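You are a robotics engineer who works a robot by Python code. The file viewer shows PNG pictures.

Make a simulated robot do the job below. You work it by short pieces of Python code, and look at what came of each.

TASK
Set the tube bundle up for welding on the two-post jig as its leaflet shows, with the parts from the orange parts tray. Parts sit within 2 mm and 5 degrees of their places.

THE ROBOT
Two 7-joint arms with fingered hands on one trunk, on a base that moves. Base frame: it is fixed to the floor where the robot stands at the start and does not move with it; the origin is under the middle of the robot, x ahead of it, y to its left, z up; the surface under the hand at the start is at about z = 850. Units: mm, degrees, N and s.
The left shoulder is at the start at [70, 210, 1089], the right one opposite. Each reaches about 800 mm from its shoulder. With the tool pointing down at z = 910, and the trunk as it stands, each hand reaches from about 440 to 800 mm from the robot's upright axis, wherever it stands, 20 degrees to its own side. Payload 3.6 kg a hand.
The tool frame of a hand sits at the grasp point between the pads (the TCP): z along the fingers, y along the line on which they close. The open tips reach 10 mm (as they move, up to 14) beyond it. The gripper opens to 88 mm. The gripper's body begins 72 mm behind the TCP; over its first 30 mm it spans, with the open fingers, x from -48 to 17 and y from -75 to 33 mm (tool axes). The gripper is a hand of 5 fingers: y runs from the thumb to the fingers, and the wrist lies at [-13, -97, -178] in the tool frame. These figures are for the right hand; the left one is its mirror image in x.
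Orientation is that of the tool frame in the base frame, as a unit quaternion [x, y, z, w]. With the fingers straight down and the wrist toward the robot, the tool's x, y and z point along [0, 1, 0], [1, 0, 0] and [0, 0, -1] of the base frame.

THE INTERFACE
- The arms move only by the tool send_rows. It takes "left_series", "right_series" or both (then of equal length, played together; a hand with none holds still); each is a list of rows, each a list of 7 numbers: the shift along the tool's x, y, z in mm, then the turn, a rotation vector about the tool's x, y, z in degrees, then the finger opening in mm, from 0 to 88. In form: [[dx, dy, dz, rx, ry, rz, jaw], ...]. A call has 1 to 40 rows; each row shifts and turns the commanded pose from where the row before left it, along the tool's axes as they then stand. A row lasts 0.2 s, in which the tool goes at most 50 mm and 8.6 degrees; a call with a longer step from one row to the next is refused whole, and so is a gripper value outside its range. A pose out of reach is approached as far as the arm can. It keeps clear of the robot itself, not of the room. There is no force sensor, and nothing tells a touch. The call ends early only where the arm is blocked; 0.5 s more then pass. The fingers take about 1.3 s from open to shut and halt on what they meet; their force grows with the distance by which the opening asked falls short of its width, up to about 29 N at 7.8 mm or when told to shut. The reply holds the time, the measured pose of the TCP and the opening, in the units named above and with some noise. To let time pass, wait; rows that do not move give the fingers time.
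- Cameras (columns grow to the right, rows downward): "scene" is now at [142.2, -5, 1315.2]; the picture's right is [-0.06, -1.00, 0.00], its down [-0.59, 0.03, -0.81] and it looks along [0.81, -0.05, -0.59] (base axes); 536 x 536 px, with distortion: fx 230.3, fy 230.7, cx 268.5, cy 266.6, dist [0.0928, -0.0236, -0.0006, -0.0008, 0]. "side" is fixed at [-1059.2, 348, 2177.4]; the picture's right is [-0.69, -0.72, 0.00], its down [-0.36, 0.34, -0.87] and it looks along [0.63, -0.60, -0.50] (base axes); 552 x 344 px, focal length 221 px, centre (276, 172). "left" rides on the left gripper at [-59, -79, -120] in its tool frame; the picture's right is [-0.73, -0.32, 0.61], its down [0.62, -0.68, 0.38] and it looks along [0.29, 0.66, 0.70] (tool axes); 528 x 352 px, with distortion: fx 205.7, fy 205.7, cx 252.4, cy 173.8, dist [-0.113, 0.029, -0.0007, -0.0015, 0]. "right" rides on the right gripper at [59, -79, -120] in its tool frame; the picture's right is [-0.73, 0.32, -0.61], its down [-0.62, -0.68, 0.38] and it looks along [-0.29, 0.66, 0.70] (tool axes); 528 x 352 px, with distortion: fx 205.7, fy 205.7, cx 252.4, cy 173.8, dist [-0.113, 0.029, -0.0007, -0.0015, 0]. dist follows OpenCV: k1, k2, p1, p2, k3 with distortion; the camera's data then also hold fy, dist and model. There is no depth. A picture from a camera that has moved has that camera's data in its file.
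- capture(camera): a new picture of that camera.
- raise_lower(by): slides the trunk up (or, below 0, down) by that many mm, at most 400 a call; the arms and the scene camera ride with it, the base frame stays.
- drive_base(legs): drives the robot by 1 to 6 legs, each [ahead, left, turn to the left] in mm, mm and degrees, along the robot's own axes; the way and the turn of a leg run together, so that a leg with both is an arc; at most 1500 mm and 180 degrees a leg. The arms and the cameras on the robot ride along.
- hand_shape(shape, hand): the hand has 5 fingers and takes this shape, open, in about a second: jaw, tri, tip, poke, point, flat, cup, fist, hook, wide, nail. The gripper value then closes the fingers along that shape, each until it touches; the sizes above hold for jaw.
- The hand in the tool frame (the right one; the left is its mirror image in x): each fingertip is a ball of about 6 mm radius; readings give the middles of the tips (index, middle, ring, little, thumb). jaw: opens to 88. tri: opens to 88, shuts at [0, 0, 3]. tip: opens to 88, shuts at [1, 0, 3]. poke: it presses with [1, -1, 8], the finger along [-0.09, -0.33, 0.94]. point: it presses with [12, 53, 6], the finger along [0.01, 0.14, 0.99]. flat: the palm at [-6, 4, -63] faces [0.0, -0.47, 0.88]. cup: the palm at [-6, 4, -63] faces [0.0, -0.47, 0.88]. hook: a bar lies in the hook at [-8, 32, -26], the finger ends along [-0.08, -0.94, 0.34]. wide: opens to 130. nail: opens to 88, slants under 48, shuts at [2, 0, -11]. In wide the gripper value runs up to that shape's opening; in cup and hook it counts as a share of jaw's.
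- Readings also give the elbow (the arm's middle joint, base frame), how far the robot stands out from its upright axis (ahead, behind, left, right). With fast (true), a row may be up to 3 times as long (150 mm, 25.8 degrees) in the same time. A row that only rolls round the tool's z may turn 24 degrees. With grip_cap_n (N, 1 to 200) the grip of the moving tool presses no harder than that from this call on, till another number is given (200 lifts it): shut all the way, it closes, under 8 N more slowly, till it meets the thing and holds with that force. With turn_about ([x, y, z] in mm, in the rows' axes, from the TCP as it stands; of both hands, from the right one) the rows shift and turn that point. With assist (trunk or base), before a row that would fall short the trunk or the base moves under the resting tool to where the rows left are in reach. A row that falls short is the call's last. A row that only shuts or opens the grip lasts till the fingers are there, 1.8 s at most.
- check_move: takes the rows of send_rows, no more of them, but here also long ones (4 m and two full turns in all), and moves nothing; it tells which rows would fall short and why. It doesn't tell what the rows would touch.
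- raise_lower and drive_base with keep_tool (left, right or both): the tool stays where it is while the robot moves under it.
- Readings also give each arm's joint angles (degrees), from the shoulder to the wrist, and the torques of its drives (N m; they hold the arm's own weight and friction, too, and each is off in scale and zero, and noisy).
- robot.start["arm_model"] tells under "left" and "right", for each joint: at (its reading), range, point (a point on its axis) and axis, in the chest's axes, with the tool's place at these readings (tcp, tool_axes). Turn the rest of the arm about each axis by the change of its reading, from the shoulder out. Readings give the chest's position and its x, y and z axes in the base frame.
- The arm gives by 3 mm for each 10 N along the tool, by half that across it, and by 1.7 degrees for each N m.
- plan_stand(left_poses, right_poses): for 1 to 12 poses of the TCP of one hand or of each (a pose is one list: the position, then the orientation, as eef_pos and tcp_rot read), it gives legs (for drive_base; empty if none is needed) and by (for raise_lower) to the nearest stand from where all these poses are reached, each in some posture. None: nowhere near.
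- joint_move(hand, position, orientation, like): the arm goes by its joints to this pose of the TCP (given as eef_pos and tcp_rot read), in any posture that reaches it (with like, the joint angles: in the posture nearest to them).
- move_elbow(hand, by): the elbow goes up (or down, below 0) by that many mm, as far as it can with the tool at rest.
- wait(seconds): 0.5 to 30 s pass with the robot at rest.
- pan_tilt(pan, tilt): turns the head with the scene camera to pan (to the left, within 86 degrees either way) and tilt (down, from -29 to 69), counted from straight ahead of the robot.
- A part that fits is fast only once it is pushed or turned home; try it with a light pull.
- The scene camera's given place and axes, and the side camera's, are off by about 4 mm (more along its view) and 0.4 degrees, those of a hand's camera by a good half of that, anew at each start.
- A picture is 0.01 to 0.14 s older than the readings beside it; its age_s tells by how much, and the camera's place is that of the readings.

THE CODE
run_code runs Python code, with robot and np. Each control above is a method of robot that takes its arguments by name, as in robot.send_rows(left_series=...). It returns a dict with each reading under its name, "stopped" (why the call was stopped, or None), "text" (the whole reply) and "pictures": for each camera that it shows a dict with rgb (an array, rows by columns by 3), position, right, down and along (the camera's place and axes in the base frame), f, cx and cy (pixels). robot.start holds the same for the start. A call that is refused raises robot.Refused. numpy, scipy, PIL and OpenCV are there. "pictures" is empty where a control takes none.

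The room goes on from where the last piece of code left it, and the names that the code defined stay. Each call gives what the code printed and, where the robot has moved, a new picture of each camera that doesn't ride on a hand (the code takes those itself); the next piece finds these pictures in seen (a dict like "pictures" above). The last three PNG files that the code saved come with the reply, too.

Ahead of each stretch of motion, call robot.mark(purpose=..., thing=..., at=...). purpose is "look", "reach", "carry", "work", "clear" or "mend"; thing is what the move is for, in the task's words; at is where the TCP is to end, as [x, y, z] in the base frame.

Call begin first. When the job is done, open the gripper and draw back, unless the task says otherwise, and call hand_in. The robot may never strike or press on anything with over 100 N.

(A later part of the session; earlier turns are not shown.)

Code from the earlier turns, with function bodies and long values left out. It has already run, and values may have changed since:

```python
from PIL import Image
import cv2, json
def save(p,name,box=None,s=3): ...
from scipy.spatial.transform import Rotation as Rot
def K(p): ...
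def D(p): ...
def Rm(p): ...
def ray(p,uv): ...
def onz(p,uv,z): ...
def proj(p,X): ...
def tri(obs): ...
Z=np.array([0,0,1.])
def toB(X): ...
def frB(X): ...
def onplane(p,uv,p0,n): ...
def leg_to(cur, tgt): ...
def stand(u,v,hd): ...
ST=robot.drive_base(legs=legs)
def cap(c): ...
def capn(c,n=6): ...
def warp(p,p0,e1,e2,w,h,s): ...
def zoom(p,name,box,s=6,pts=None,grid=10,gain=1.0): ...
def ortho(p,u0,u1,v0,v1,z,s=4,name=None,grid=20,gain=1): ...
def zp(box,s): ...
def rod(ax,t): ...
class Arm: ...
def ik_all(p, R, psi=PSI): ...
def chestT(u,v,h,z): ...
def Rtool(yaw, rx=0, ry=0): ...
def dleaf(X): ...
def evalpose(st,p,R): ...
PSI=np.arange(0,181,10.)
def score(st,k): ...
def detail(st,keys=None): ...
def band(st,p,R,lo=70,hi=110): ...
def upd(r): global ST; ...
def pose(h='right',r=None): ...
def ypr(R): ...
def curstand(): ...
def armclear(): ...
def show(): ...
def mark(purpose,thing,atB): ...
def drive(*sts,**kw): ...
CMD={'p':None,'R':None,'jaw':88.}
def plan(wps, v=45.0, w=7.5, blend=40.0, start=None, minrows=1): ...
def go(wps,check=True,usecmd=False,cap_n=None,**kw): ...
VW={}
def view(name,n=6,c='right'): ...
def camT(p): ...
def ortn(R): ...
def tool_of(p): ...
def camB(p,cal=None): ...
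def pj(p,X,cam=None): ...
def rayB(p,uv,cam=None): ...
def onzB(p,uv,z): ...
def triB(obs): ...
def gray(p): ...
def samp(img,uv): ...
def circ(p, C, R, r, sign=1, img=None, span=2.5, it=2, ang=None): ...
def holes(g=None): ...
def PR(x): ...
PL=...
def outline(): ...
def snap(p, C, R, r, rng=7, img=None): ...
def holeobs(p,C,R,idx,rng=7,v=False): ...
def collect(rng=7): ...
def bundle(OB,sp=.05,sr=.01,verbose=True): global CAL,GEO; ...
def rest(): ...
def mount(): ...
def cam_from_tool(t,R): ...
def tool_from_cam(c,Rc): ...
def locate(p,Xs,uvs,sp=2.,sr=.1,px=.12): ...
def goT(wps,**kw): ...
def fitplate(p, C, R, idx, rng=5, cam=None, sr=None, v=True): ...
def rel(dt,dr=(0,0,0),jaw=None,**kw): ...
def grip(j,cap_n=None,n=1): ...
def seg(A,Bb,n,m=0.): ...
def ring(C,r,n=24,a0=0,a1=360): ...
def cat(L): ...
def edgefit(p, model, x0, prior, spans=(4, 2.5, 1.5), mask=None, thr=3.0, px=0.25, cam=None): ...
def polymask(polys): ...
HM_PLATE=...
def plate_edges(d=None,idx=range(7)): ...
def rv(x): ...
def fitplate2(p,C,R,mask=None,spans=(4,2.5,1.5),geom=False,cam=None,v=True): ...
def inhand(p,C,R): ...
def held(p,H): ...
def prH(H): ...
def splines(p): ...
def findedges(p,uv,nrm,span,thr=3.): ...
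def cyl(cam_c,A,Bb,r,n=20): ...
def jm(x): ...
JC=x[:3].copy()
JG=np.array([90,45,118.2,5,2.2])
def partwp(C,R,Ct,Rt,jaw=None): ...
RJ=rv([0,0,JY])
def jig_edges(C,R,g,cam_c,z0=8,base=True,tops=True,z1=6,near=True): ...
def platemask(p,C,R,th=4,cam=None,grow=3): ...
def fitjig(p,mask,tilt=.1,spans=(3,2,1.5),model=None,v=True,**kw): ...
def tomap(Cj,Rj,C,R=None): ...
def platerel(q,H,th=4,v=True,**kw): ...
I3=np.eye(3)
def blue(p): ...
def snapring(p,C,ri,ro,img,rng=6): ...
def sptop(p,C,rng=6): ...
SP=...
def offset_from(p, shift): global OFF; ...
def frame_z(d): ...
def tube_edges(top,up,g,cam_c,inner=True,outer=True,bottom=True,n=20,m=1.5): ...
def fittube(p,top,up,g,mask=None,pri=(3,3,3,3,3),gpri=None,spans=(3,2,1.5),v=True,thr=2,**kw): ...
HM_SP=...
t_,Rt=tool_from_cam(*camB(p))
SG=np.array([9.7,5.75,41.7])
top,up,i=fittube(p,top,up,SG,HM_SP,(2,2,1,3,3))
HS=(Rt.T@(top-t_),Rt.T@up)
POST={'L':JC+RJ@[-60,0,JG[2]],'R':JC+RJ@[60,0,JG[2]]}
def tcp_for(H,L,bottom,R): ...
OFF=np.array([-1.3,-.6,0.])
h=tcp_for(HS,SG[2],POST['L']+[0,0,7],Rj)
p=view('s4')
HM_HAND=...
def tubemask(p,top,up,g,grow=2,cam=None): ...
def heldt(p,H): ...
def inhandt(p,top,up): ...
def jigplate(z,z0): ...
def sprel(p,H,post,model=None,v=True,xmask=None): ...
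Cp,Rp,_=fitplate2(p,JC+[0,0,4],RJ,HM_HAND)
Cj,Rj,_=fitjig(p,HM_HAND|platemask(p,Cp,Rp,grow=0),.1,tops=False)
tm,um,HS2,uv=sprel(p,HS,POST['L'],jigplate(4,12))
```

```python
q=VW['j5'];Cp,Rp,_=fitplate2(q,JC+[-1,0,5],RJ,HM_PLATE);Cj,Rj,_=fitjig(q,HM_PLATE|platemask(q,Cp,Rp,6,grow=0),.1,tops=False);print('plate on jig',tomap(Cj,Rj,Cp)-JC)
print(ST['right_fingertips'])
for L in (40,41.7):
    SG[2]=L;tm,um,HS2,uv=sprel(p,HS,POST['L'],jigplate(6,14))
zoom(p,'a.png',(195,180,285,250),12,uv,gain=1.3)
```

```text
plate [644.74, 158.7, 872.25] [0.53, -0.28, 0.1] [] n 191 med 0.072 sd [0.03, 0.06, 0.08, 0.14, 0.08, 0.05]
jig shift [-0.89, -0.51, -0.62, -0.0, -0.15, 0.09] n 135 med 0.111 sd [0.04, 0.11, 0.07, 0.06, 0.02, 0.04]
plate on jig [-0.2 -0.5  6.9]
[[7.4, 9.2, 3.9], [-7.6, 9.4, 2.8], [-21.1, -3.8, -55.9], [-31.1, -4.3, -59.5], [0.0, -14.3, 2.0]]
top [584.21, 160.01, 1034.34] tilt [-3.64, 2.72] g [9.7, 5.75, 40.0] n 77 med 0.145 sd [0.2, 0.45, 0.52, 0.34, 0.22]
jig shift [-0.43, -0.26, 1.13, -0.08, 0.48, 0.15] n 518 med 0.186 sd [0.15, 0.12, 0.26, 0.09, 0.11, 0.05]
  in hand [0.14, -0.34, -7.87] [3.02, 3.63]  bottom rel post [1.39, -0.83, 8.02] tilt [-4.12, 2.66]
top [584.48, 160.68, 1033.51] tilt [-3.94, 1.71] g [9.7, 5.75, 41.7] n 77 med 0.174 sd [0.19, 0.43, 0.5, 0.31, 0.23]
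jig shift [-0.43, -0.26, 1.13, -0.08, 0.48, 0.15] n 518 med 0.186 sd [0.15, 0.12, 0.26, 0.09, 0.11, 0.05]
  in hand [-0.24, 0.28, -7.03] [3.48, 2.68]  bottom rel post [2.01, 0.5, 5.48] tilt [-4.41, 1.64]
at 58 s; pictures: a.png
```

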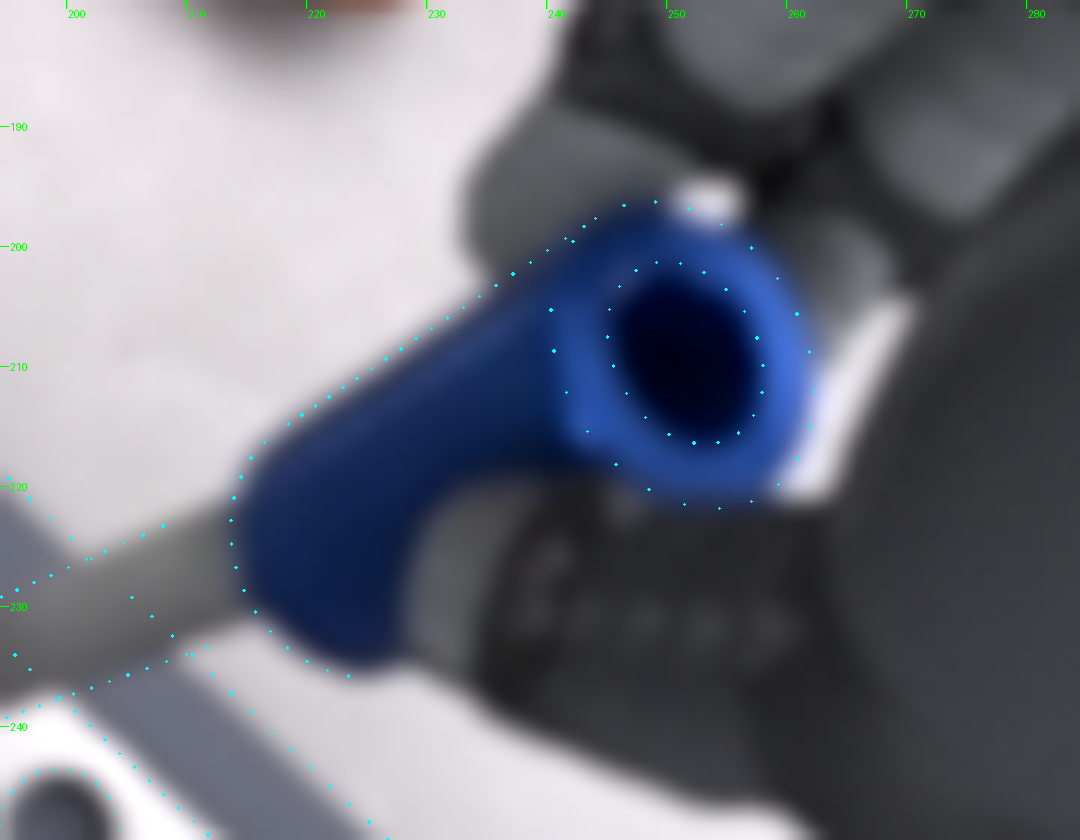

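```python
SG[2]=41.3
def align(u,tgt=Z):
    ax=np.cross(u,tgt);n=np.linalg.norm(ax);return I3 if n<1e-9 else Rot.from_rotvec(ax/n*np.arcsin(min(n,1))).as_matrix()
def cylwp(top,up,L,bottom_t,jaw=None,k=1.):
    dR=rv(Rot.from_matrix(align(up)).as_rotvec(degrees=True)*k);b=top-up*L
    return (np.array(bottom_t)+dR@(CMD['p']-b),dR@CMD['R'],jaw)
tm,um,HS,uv=sprel(p,HS,POST['L'],jigplate(6.8,14))
go([cylwp(tm,um,SG[2],POST['L']+[0,0,2.5]),cylwp(tm,um,SG[2],POST['L']+[0,0,-10])],usecmd=True,v=4,w=2.5,blend=1)
p=view('s5');tm,um,HS,uv=sprel(p,HS,POST['L'],jigplate(6.8,14));zoom(p,'a.png',(150,170,310,300),7,uv,gain=1.3)
```

```text
top [584.42, 160.53, 1033.7] tilt [-3.86, 1.94] g [9.7, 5.75, 41.3] n 77 med 0.176 sd [0.19, 0.43, 0.49, 0.32, 0.23]
jig shift [-0.59, -0.29, 0.23, -0.04, 0.33, 0.12] n 517 med 0.163 sd [0.1, 0.1, 0.23, 0.07, 0.08, 0.04]
  in hand [-0.16, 0.13, -7.22] [3.36, 2.89]  bottom rel post [2.09, 0.2, 7.12] tilt [-4.19, 1.9]
rows 7 err [-2.03, 0.79, -0.6] [-0.14, 0.08, -0.16]
t 59.8 tcp [ 584.1  161.  1008.7] yaw,rx,ry [99.75, -2.48, 3.91] open 10.8 q [  71.  112. -128.  129.  -13.  -23.   98.] psi/clear [131. 162. 345.] stand [ 267.2 -214.4  108.  1388.7]
top [585.7, 159.06, 1014.79] tilt [2.09, -1.61] g [9.7, 5.75, 41.3] n 73 med 0.167 sd [0.21, 0.53, 0.61, 0.34, 0.24]
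jig shift [-0.65, 0.51, -0.5, 0.04, 0.27, 0.11] n 499 med 0.147 sd [0.12, 0.1, 0.18, 0.07, 0.08, 0.04]
  in hand [-1.07, -0.04, -6.68] [2.15, 0.68]  bottom rel post [-0.74, 0.52, -11.07] tilt [1.82, -1.57]
at 60 s; pictures: scene, side, a.png
```

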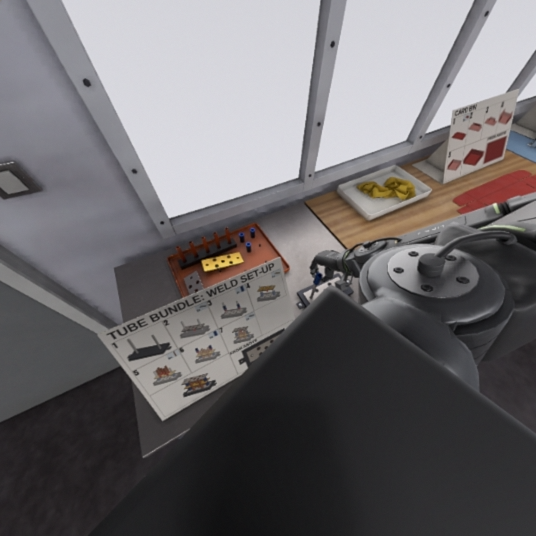

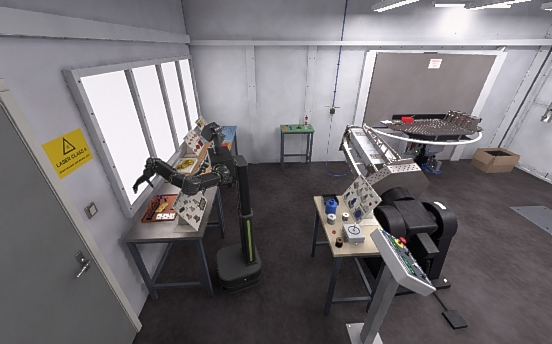

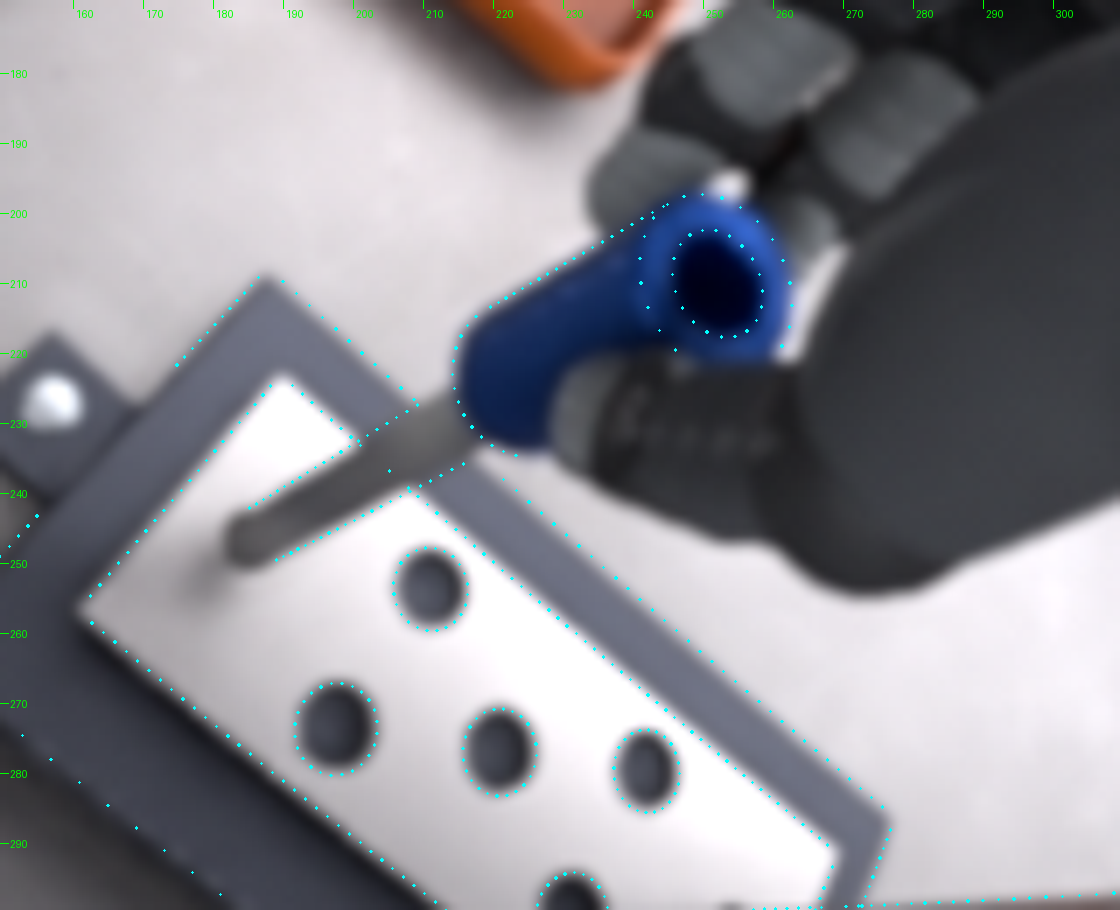

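```python
go([(CMD['p']+[-.2,.3,-72],CMD['R'],None)],usecmd=True,v=18)
p=view('s6',4);tm,um,HS,uv=sprel(p,HS,POST['L'],jigplate(6.8,14));im1=zoom(p,None,(150,150,330,300),5,gain=1.3)
mark('clear','first spacer',POST['L']+[0,0,25])
grip(36)
p=view('s7',4);im2=zoom(p,None,(150,150,330,300),5,gain=1.3)
def side_by(ims,name):
    im=Image.new('RGB',(sum(i.width for i in ims),max(i.height for i in ims)));x=0
    for i in ims: im.paste(i,(x,0));x+=i.width
    im.save(name)
side_by([im1,im2],'a.png')
```

```text
rows 6 err [-2.35, 1.09, -0.3] [-0.14, 0.08, -0.16]
t 61.5 tcp [583.6 161.6 937. ] yaw,rx,ry [99.75, -2.48, 3.91] open 10.8 q [  76.   96. -146.  117.  -41.  -31.  131.] psi/clear [147. 136. 326.] stand [ 266.6 -215.4  108.  1388. ]
top [583.75, 159.39, 945.0] tilt [-0.22, -0.2] g [9.7, 5.75, 41.3] n 70 med 0.144 sd [0.23, 0.54, 0.71, 0.35, 0.24]
jig shift [-1.2, -0.54, -0.07, 0.08, 0.23, 0.19] n 373 med 0.157 sd [0.13, 0.1, 0.16, 0.08, 0.09, 0.05]
  in hand [-0.07, -0.19, -7.59] [4.26, 2.39]  bottom rel post [-0.2, 0.87, -81.28] tilt [-0.45, -0.12]
t 63.1 tcp [583.5 161.8 936.9] yaw,rx,ry [99.64, -2.33, 3.99] open 36.2 q [  76.   96. -146.  117.  -41.  -31.  131.] psi/clear [147. 135. 326.] stand [ 266.5 -215.1  108.  1388. ]
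[[8.4, 24.2, 3.5], [-7.0, 24.0, 3.5], [-20.8, -6.4, -46.2], [-29.6, -7.1, -53.4], [-0.1, -24.5, 3.0]]
at 63 s; pictures: scene, side, a.png
```

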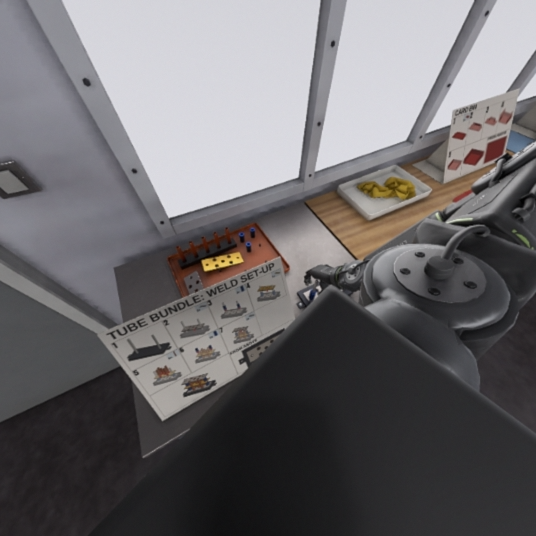

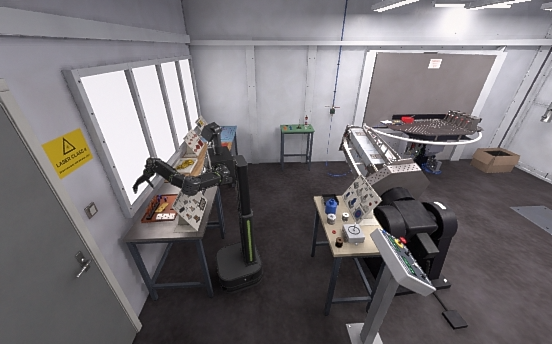

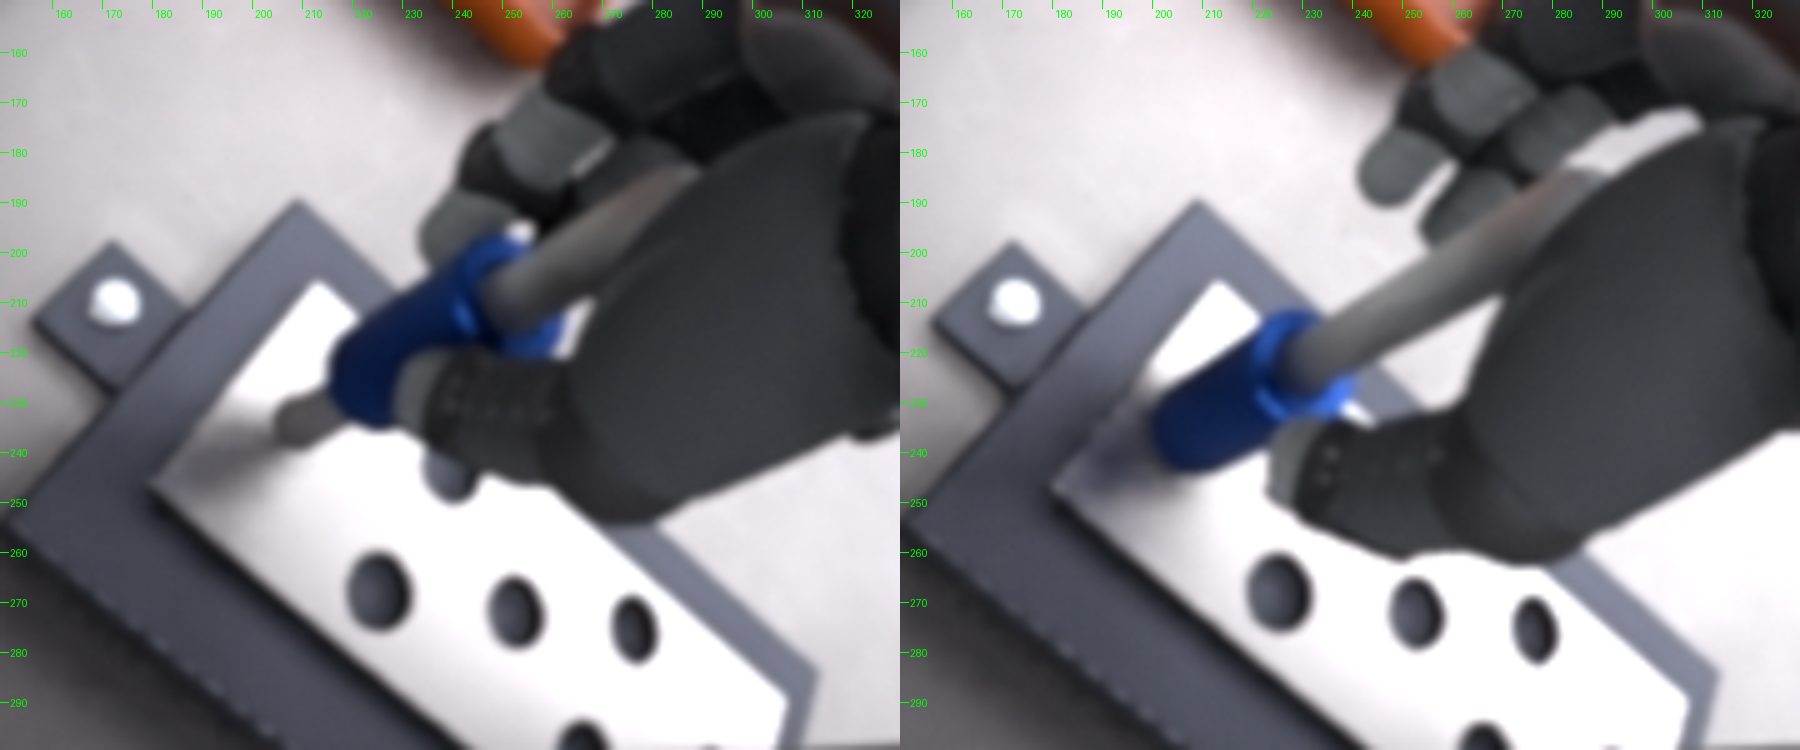

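```python
mark('reach','second spacer',[482.4,459.7,887])
p0_=CMD['p']+OFF;OFF=np.array([-1.9,-1.0,0.2]);Rg=Rtool(108)
def grasp_tcp(top,R,h=(0,-.3,-8)): return np.array(top)-R@np.array(h)
g=grasp_tcp(SP['nl'],Rg)
goT([(CMD['p']+OFF+[0,0,85],CMD['R'],None),([540,320,1010],Rtool(104),40),(g+[0,0,55],Rg,40),(g,Rg,36)],v=42,blend=22)
p=view('s8',4);t_,Rt=tool_from_cam(*camB(p))
top,up,i=fittube(p,sptop(p,SP['nl'])[0],Z,SG,HM_SP,(2,2,.7,.1,.1));print('in tool',Rt.T@(top-t_));zoom(p,'a.png',(150,140,310,280),6,i['uv'],gain=1.5)
```

```text
rows 13 err [-1.92, -0.62, 2.1] [0.09, 0.31, -0.21]
t 66.3 tcp [482.3 460.4 888.9] yaw,rx,ry [107.79, -0.18, 0.27] open 36.0 q [ 53.  48. -93.  53.  75. -14.  18.] psi/clear [108.  54. 125.] stand [ 265.8 -213.4  108.  1387.5]
top [483.82, 459.29, 895.33] tilt [0.03, 0.03] g [9.7, 5.75, 41.3] n 77 med 0.078 sd [0.08, 0.23, 0.3, 0.1, 0.09]
in tool [-0.5  0.1 -6.1]
at 66 s; pictures: scene, side, a.png
```

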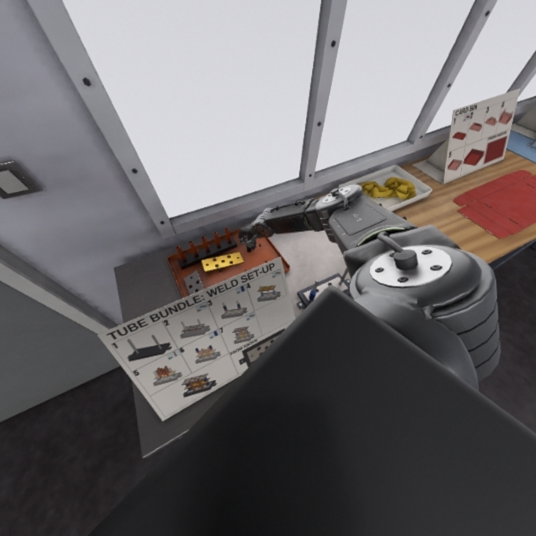

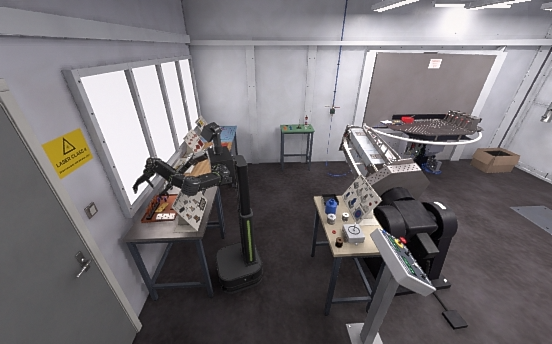

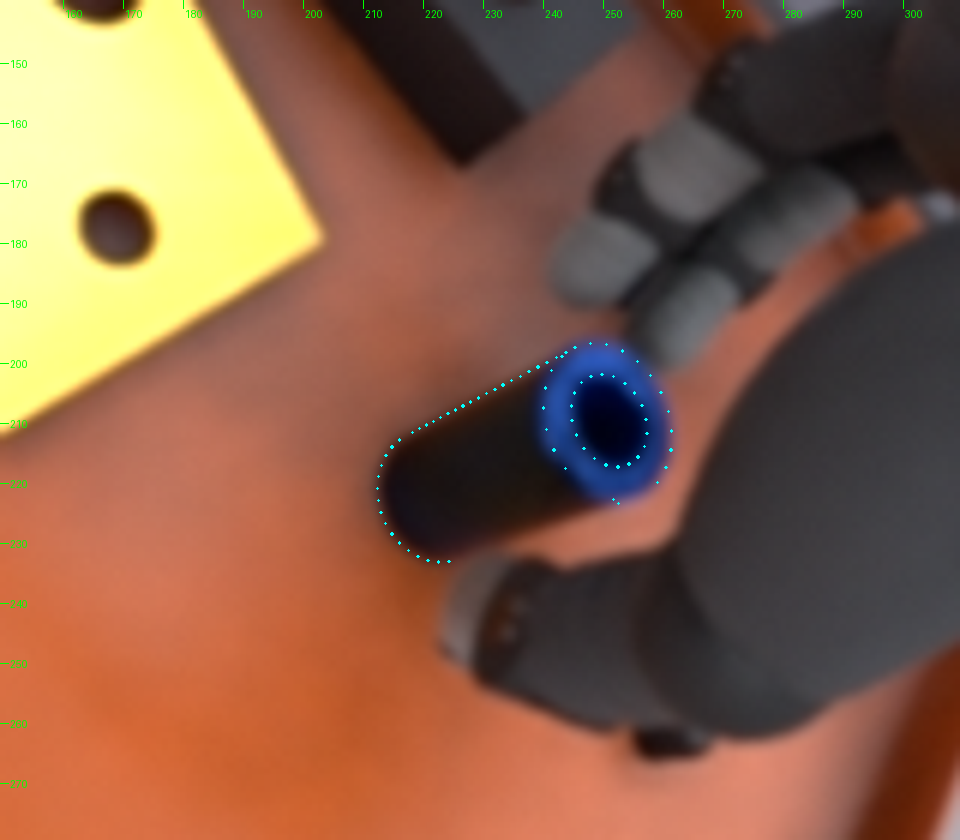

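```python
def margins(p_,R):
    r=evalpose(curstand(),p_,R)
    return None if r is None else r[1].round().astype(int)[6:].tolist()
print(PSI[6:])
for y in (70,85,100):
    for z in (1030,940): print(y,z,margins([705,160,z],Rtool(y)))
grip(0,8)
p=view('s9',4);top,up,i=fittube(p,top,up,SG,HM_SP,(2,2,1,3,3));HS=inhandt(p,top,up);print(HS[0],np.degrees(HS[1]))
```

```text
[ 60.  70.  80.  90. 100. 110. 120. 130. 140. 150. 160. 170. 180.]
70 1030 [19, 12, 4, 6, 11, 17, 20, 20, 20, 20, 20, 10, -2]
70 940 [24, 18, 13, 7, 2, -4, -6, -5, 1, 16, 23, 12, 1]
85 1030 [19, 12, 4, 5, 10, 16, 21, 24, 24, 24, 18, 5, -5]
85 940 [24, 19, 13, 7, 2, -3, -3, -3, 1, 13, 20, 9, 0]
100 1030 [17, 13, 5, 6, 11, 16, 21, 25, 29, 5, -3, -7, -5]
100 940 [26, 20, 14, 8, 2, -1, -2, -2, 2, 12, 5, -1, -5]
t 68.6 tcp [482.9 460.9 888.8] yaw,rx,ry [107.79, -0.2, 0.16] open 12.0 q [ 53.  48. -93.  53.  74. -14.  19.] psi/clear [109.  55. 127.] stand [ 265.8 -213.4  108.  1387.5]
[[6.7, 11.8, 3.2], [-8.0, 9.1, 3.1], [-21.1, -6.0, -52.8], [-29.3, -7.4, -56.8], [-0.2, -14.2, 2.1]]
top [485.27, 461.16, 894.55] tilt [5.64, 1.26] g [9.7, 5.75, 41.3] n 50 med 0.283 sd [0.28, 0.77, 0.96, 0.46, 0.32]
[-4.  -0.5 -6. ] [ -5.8  -0.3 -57. ]
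at 69 s; pictures: scene, side
```

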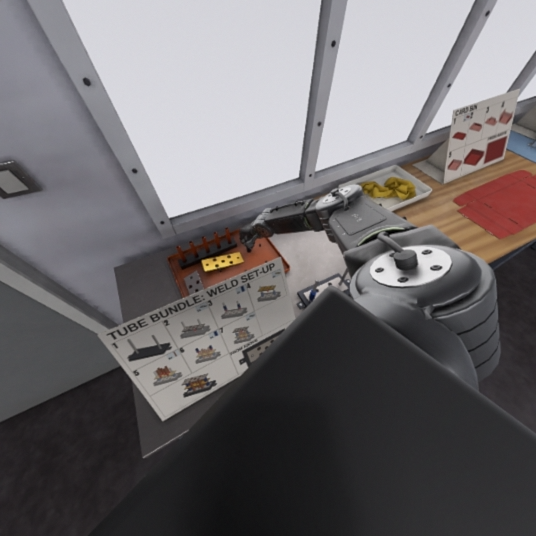

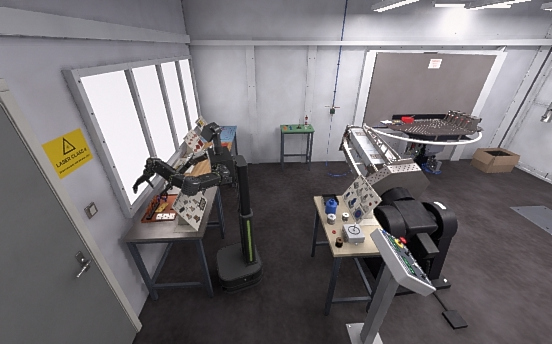

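```python
zoom(p,'a.png',(180,160,300,270),9,i['uv'],gain=1.6)
```

```text
at 69 s; pictures: a.png
```

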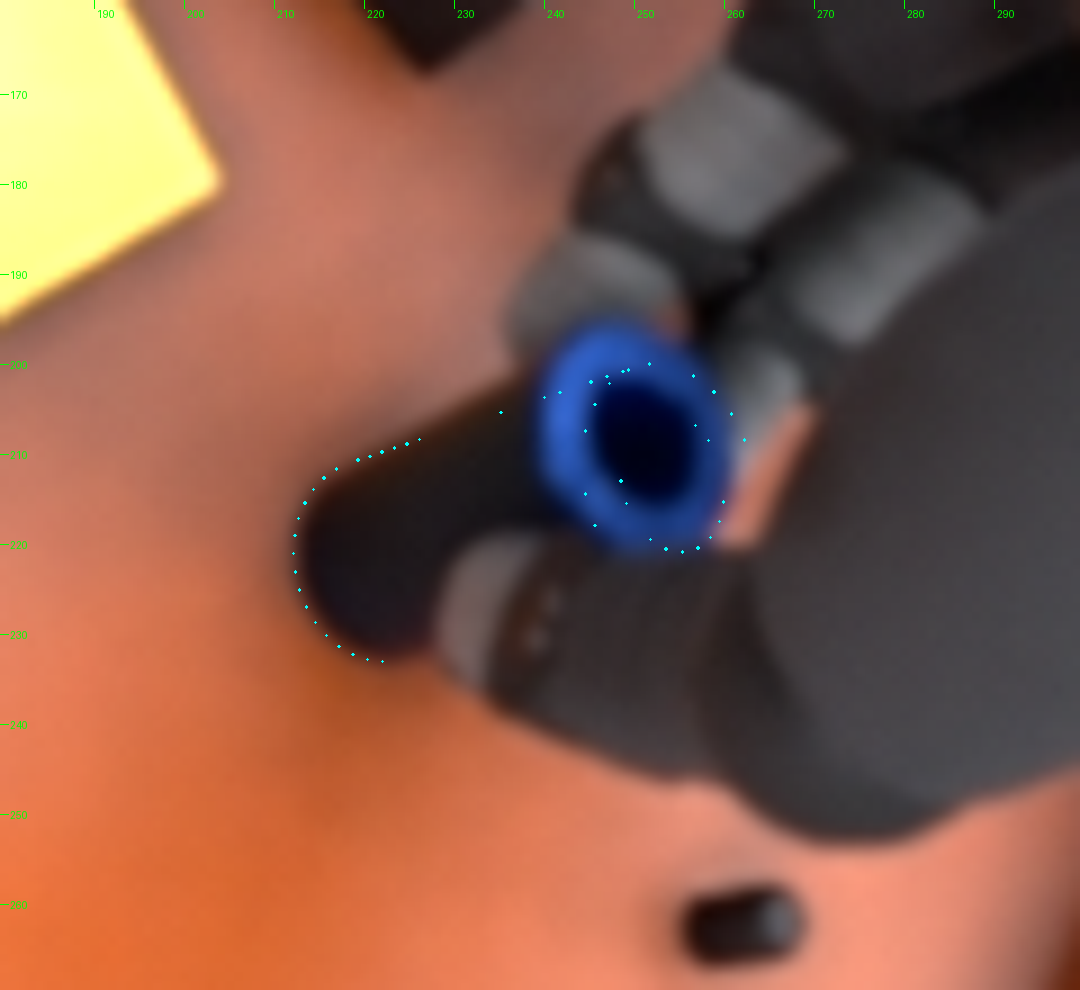

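```python
top,up,i=fittube(p,*heldt(p,(np.array([0,.5,-6.1]),-Z)),SG,HM_SP,(2,2,.7,3,3));HS=inhandt(p,top,up);print(HS[0],np.degrees(HS[1]))
mark('carry','second spacer',POST['R']+[0,0,-45])
c0=CMD['p'].copy();OFF=np.array([-1.3,-.4,0.]);Rj=Rtool(78);h=tcp_for(HS,SG[2],POST['R']+[0,0,7],Rj)
goT([(c0+OFF+[0,0,70],Rg,None),([600,330,1025],Rtool(95),None),(h+[-5,20,16],Rj,None),(h,Rj,None)],v=42,blend=35)
def occl_sp(p,posts,z0,z1):
    m=np.zeros((352,528),bool)
    for k in posts: m|=tubemask(p,POST[k]*[1,1,0]+[0,0,JC[2]+z1],Z,[9.7,0,z1-z0],2)
    return m
p=view('s10');tm,um,HS,uv=sprel(p,HS,POST['R'],jigplate(6.8,14),xmask=occl_sp(p,'L',7,48));zoom(p,'a.png',(60,120,310,300),4.5,uv,gain=1.3)
```

```text
top [481.07, 461.5, 894.37] tilt [-0.84, 1.44] g [9.7, 5.75, 41.3] n 79 med 0.115 sd [0.15, 0.37, 0.44, 0.25, 0.18]
[-0.1  1.2 -5.8] [  0.4   1.8 -57.3]
rows 13 err [-0.92, 2.76, 1.89] [0.08, 0.14, 0.15]
t 72.1 tcp [ 705.6  163.6 1029.2] yaw,rx,ry [78.15, -0.05, 0.15] open 10.8 q [  62.  120. -115.  122.    5.  -23.   96.] psi/clear [133. 222. 343.] stand [ 266.8 -215.8  108.  1385.4]
top [705.18, 162.07, 1036.05] tilt [-1.0, 2.08] g [9.7, 5.75, 41.3] n 81 med 0.118 sd [0.3, 0.29, 0.47, 0.2, 0.24]
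jig shift [-0.45, -0.99, -1.65, -0.14, 0.03, -0.02] n 453 med 0.23 sd [0.09, 0.08, 0.16, 0.06, 0.05, 0.05]
  in hand [0.49, 0.98, -6.15] [1.42, 1.83]  bottom rel post [0.77, 1.36, 11.65] tilt [-1.04, 1.94]
at 72 s; pictures: scene, side, a.png
```

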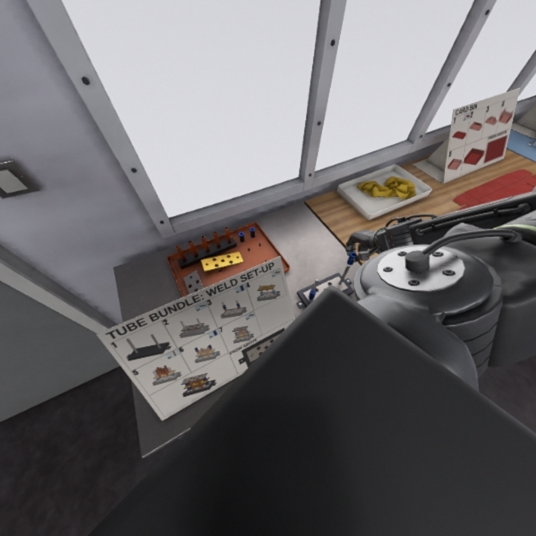

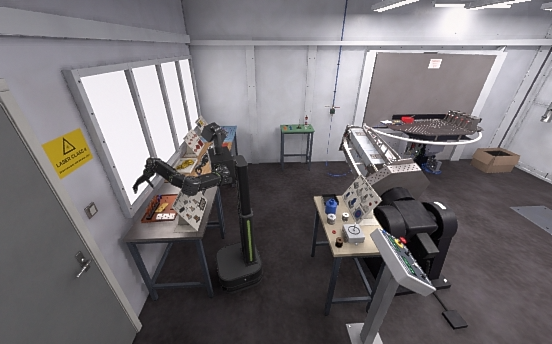

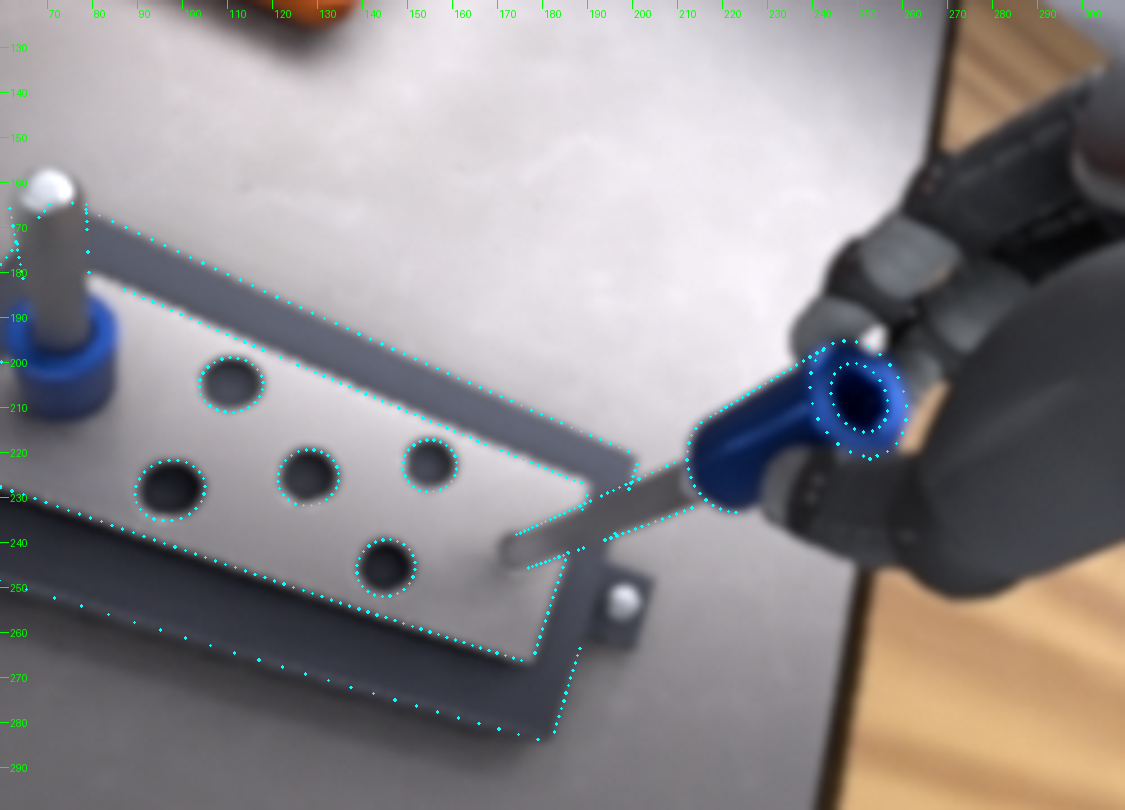

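```python
go([cylwp(tm,um,SG[2],POST['R']+[0,0,3]),cylwp(tm,um,SG[2],POST['R']+[0,0,-10])],usecmd=True,v=5,w=2.5,blend=1)
p=view('s11',4);tm,um,HS,uv=sprel(p,HS,POST['R'],jigplate(6.8,14),xmask=occl_sp(p,'L',7,48));zoom(p,'a.png',(150,170,310,280),6,uv,gain=1.3)
```

```text
rows 6 err [-1.43, 0.96, 1.79] [-0.14, -0.22, 0.09]
t 73.7 tcp [ 704.9  159.4 1007.4] yaw,rx,ry [78.08, -1.59, 1.18] open 10.9 q [  72.  120. -127.  119.   -3.  -22.  100.] psi/clear [131. 220. 343.] stand [ 267.1 -215.7  108.  1385.4]
top [704.0, 159.55, 1011.87] tilt [-0.64, -1.52] g [9.7, 5.75, 41.3] n 80 med 0.146 sd [0.29, 0.29, 0.45, 0.23, 0.25]
jig shift [-1.05, 0.78, -1.82, -0.07, 0.01, 0.03] n 449 med 0.237 sd [0.09, 0.1, 0.15, 0.07, 0.05, 0.04]
  in hand [0.58, 0.23, -6.19] [1.51, 0.12]  bottom rel post [-0.05, -0.33, -12.4] tilt [-0.65, -1.59]
at 74 s; pictures: scene, side, a.png
```

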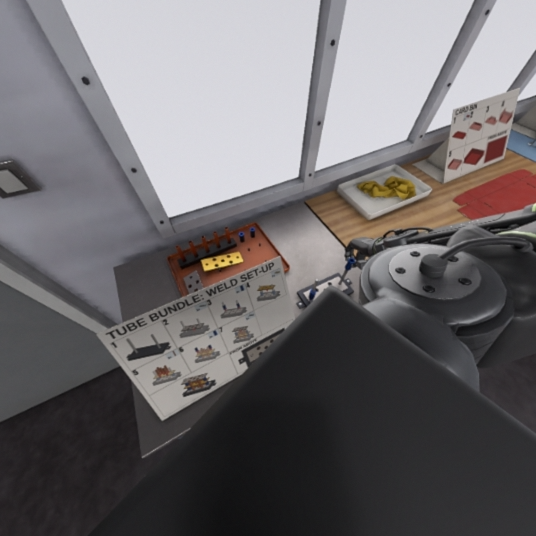

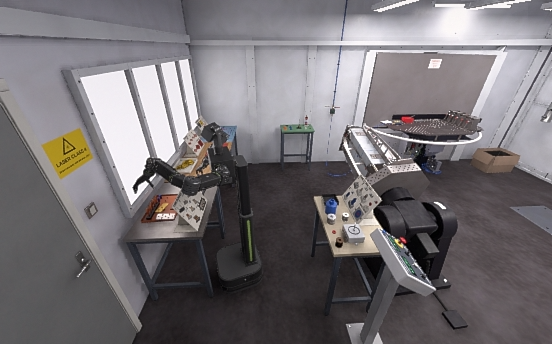

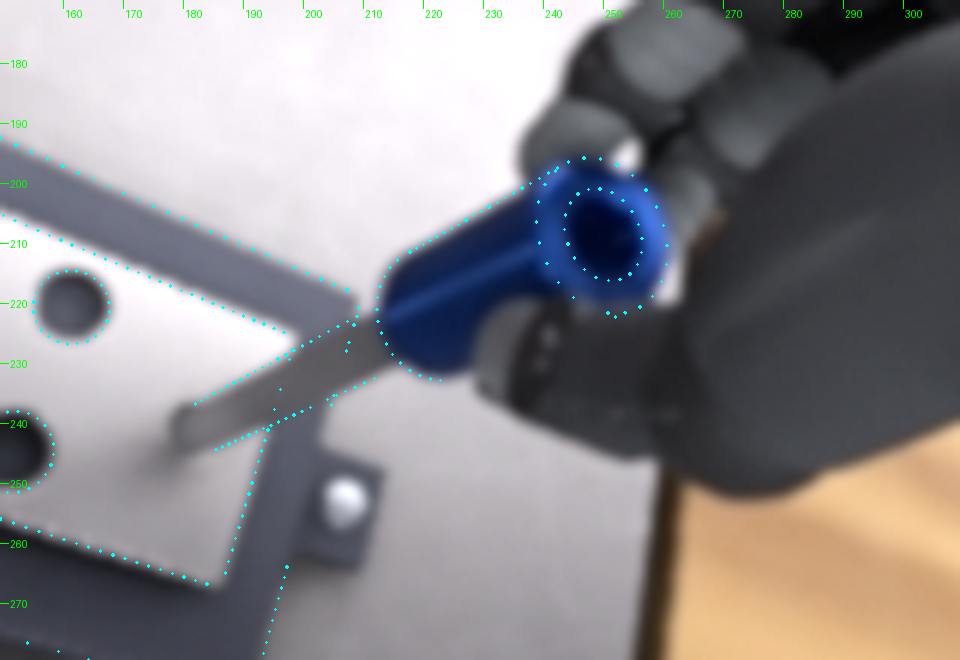

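```python
go([(CMD['p']+[.2,.5,-72],CMD['R'],None)],usecmd=True,v=18)
mark('clear','second spacer',POST['R']+[0,0,25])
grip(36)
p=view('s12',4);zoom(p,'a.png',(40,100,330,300),4,gain=1.3)
zoom(VW['j5'],'b.png',(235,125,325,205),12,gain=2.5)
zoom(VW['s1'],'c.png',(0,0,200,220),5,gain=2.2)
```

```text
rows 6 err [-2.19, 0.5, -0.61] [-0.14, -0.22, -0.01]
t 75.4 tcp [704.3 159.4 933. ] yaw,rx,ry [77.98, -1.59, 1.18] open 10.5 q [  79.  105. -146.  107.  -32.  -28.  135.] psi/clear [146. 199. 338.] stand [ 267.5 -214.9  108.  1386.4]
t 77.2 tcp [703.4 160.5 933.6] yaw,rx,ry [77.98, -1.59, 1.18] open 36.0 q [  79.  105. -146.  108.  -31.  -28.  135.] psi/clear [145. 198. 338.] stand [ 266.8 -215.1  108.  1387. ]
[[8.5, 24.5, 2.2], [-6.8, 23.8, 2.6], [-21.0, -6.2, -45.7], [-30.5, -7.2, -54.8], [-0.2, -25.7, 2.8]]
at 77 s; pictures: scene, side, a.png, b.png, c.png
```

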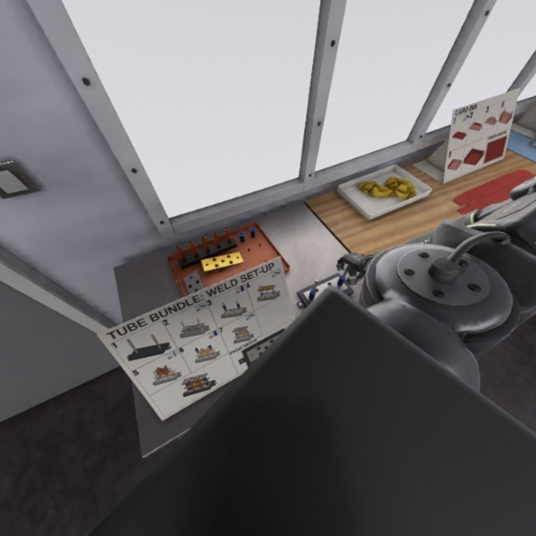

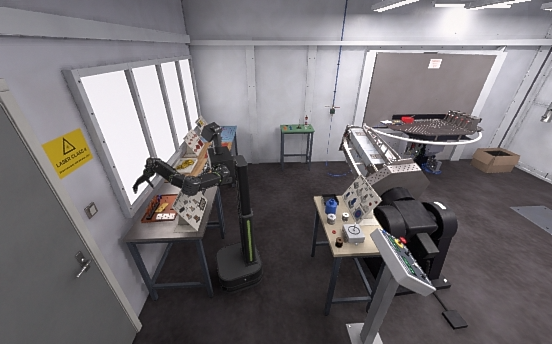

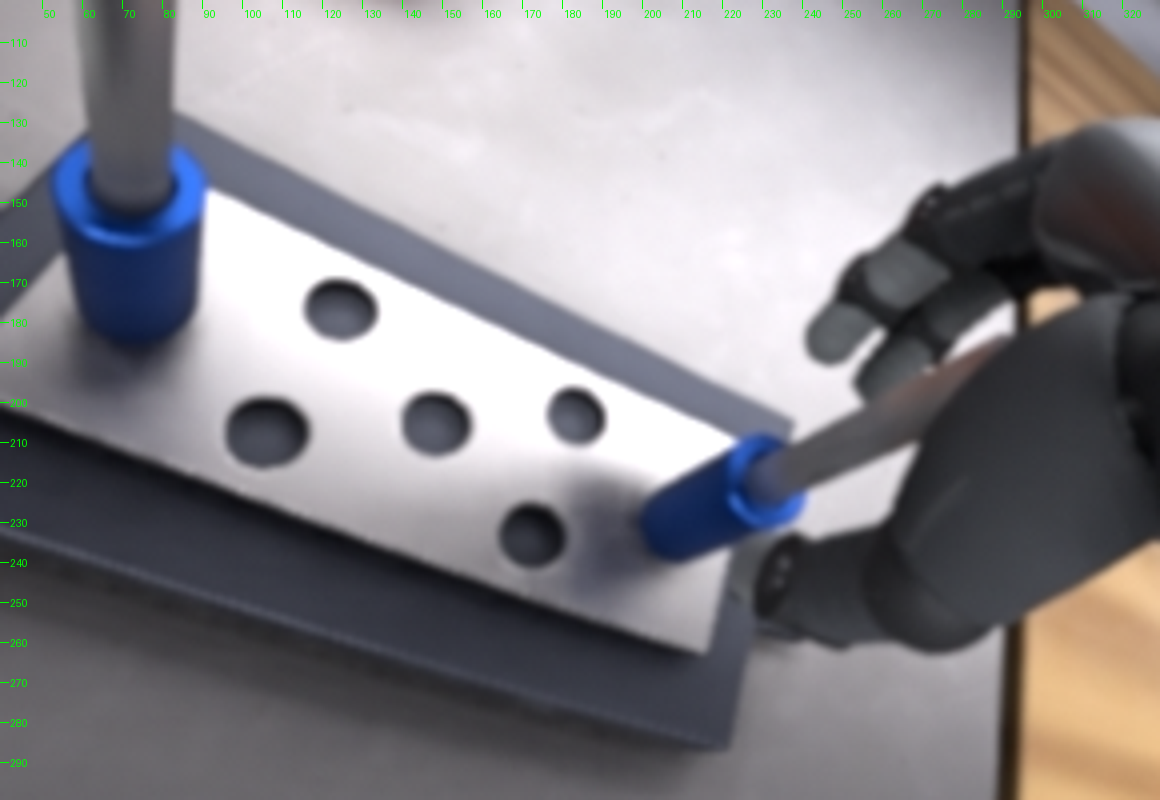

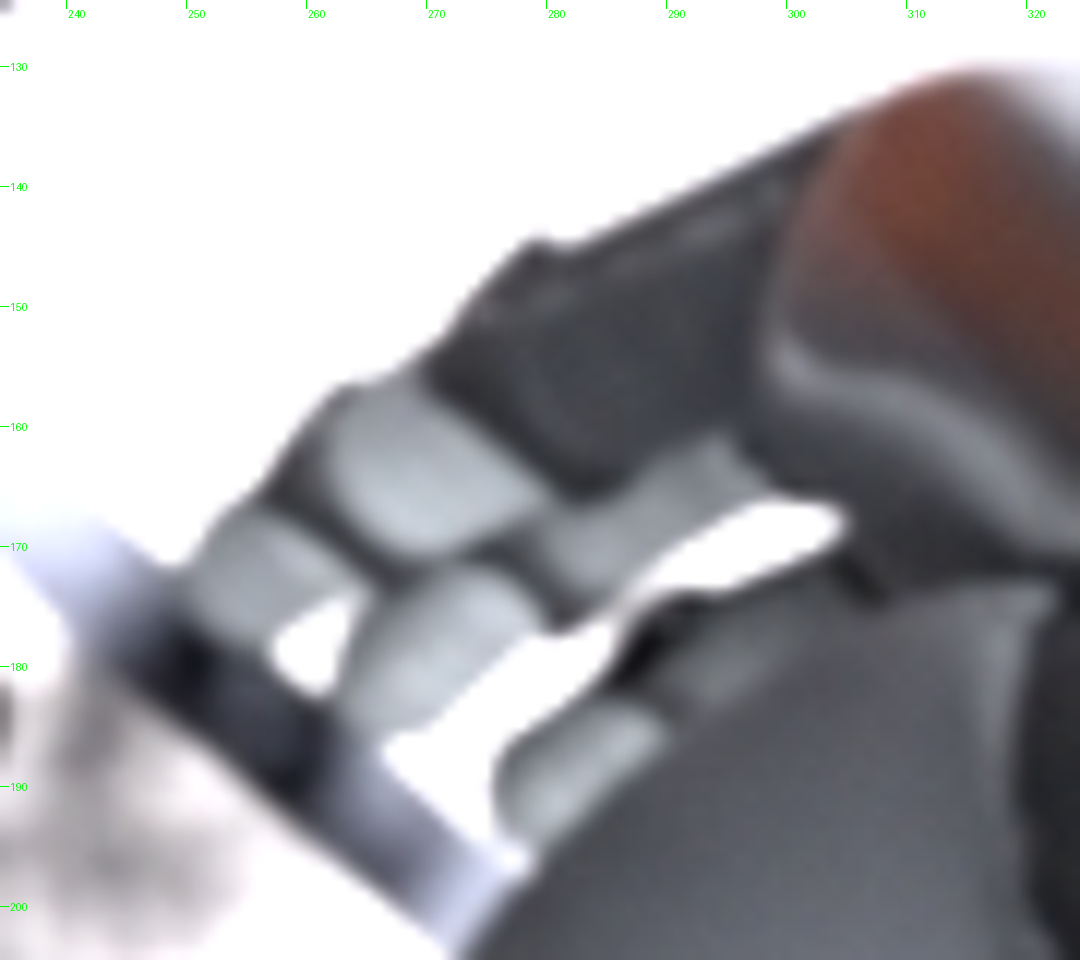

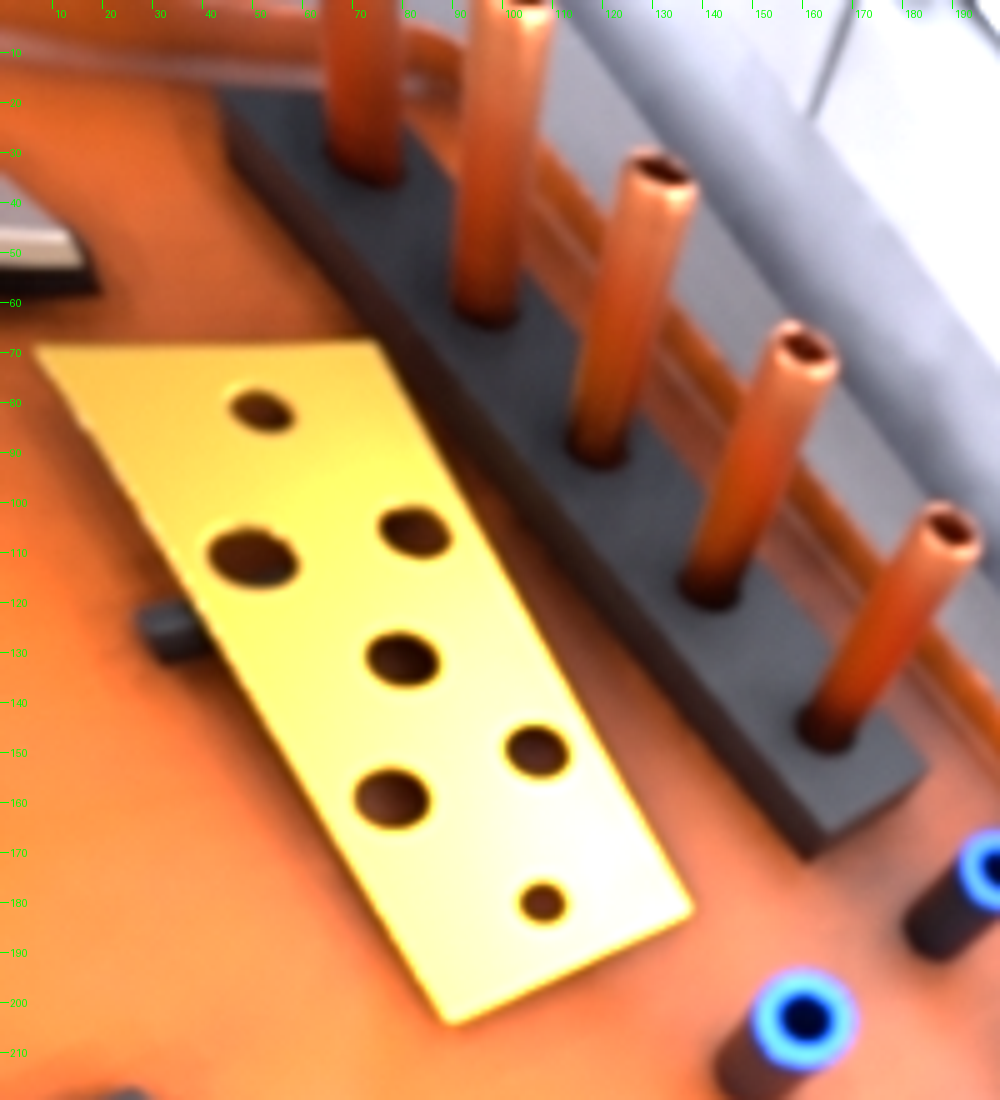

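```python
q=VW['s1'];fc=zp((0,0),5)
CY,RY,_=fitplate2(q,*PR(PL['Y']),None)
for k in ['b1','b2','b3','b4']: fitplate2(VW[k],*PR(PL['Y']),None)
bot=onzB(q,[fc(808,860),fc(232,160)],853.5);print('rack bottom front',bot)
c,d=rayB(q,[fc(830,836)]);s_=((bot[0,:2]-c[:2])@d[0,:2])/(d[0,:2]@d[0,:2]);print('top corner',c+d[0]*s_)
for z in (870,874): print(z,onzB(q,[fc(830,836),fc(222,92),fc(928,768),fc(826,732)],z).tolist())
print('yellow corners',(np.array([[-75,27,0],[0,27,0],[75,27,0],[75,-27,0]])@RY.T+CY).round(1).tolist())
# finger profile in tool frame
q=VW['j5'];mt,mR=mount();cam=(mt,mR)
def onx(uv,x):
    c,d=rayB(q,uv,cam);return (c+d*((x-c[0])/d[:,0])[:,None]).round(1).tolist()
print('tip,DIP,PIP,MCP',onx([(256,172),(264,164.5),(280,156),(312,148)],6), q['tips'][0])
q=VW['s12'];print(onx([(247,183),(257,171),(274,158),(312,148)],8), q['tips'][0])
```

```text
plate [367.5, 446.96, 867.08] [-3.77, 7.98, -0.44] [] n 332 med 0.122 sd [0.11, 0.07, 0.26, 0.28, 0.14, 0.05]
plate [368.67, 446.31, 867.9] [-3.44, 8.58, -0.56] [] n 332 med 0.116 sd [0.09, 0.15, 0.29, 0.22, 0.31, 0.15]
plate [367.87, 449.14, 867.29] [-3.56, 8.23, -0.7] [] n 332 med 0.1 sd [0.06, 0.1, 0.14, 0.13, 0.14, 0.09]
plate [366.61, 445.96, 867.66] [-3.62, 8.17, -0.73] [] n 332 med 0.1 sd [0.05, 0.1, 0.09, 0.08, 0.09, 0.1]
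plate [367.01, 446.45, 866.9] [-3.54, 8.03, -0.75] [] n 332 med 0.099 sd [0.05, 0.11, 0.08, 0.07, 0.07, 0.1]
rack bottom front [[445.7 502.1 853.5]
 [216.9 488.9 853.5]]
top corner [446.5 502.5 869.8]
870 [[446.5330763572431, 502.39915619504984, 870.0], [215.33593048197667, 489.9218992706162, 870.0], [442.8678622285151, 537.7728940604668, 870.0], [422.25547465324746, 519.1690658164947, 870.0]]
874 [[447.4167877247789, 500.24519924615976, 874.0], [220.16791106244204, 487.9810226743838, 874.0], [443.81416628960886, 535.0148421101808, 874.0], [423.55378675907855, 516.7287207393632, 874.0]]
yellow corners [[295.1, 478.8, 877.3], [369.2, 473.9, 866.9], [443.4, 469.0, 856.5], [439.9, 415.1, 856.9]]
tip,DIP,PIP,MCP [[6.0, 37.5, -0.6], [6.0, 41.8, -9.2], [6.0, 39.1, -29.3], [6.0, 23.7, -62.2]] [ 5.4 41.1  4.4]
[[8.0, 23.9, 2.1], [8.0, 33.6, -6.2], [8.0, 37.4, -25.2], [8.0, 19.7, -64.4]] [ 8.5 24.5  2.2]
at 77 s; pictures: none, as the robot has not moved
```

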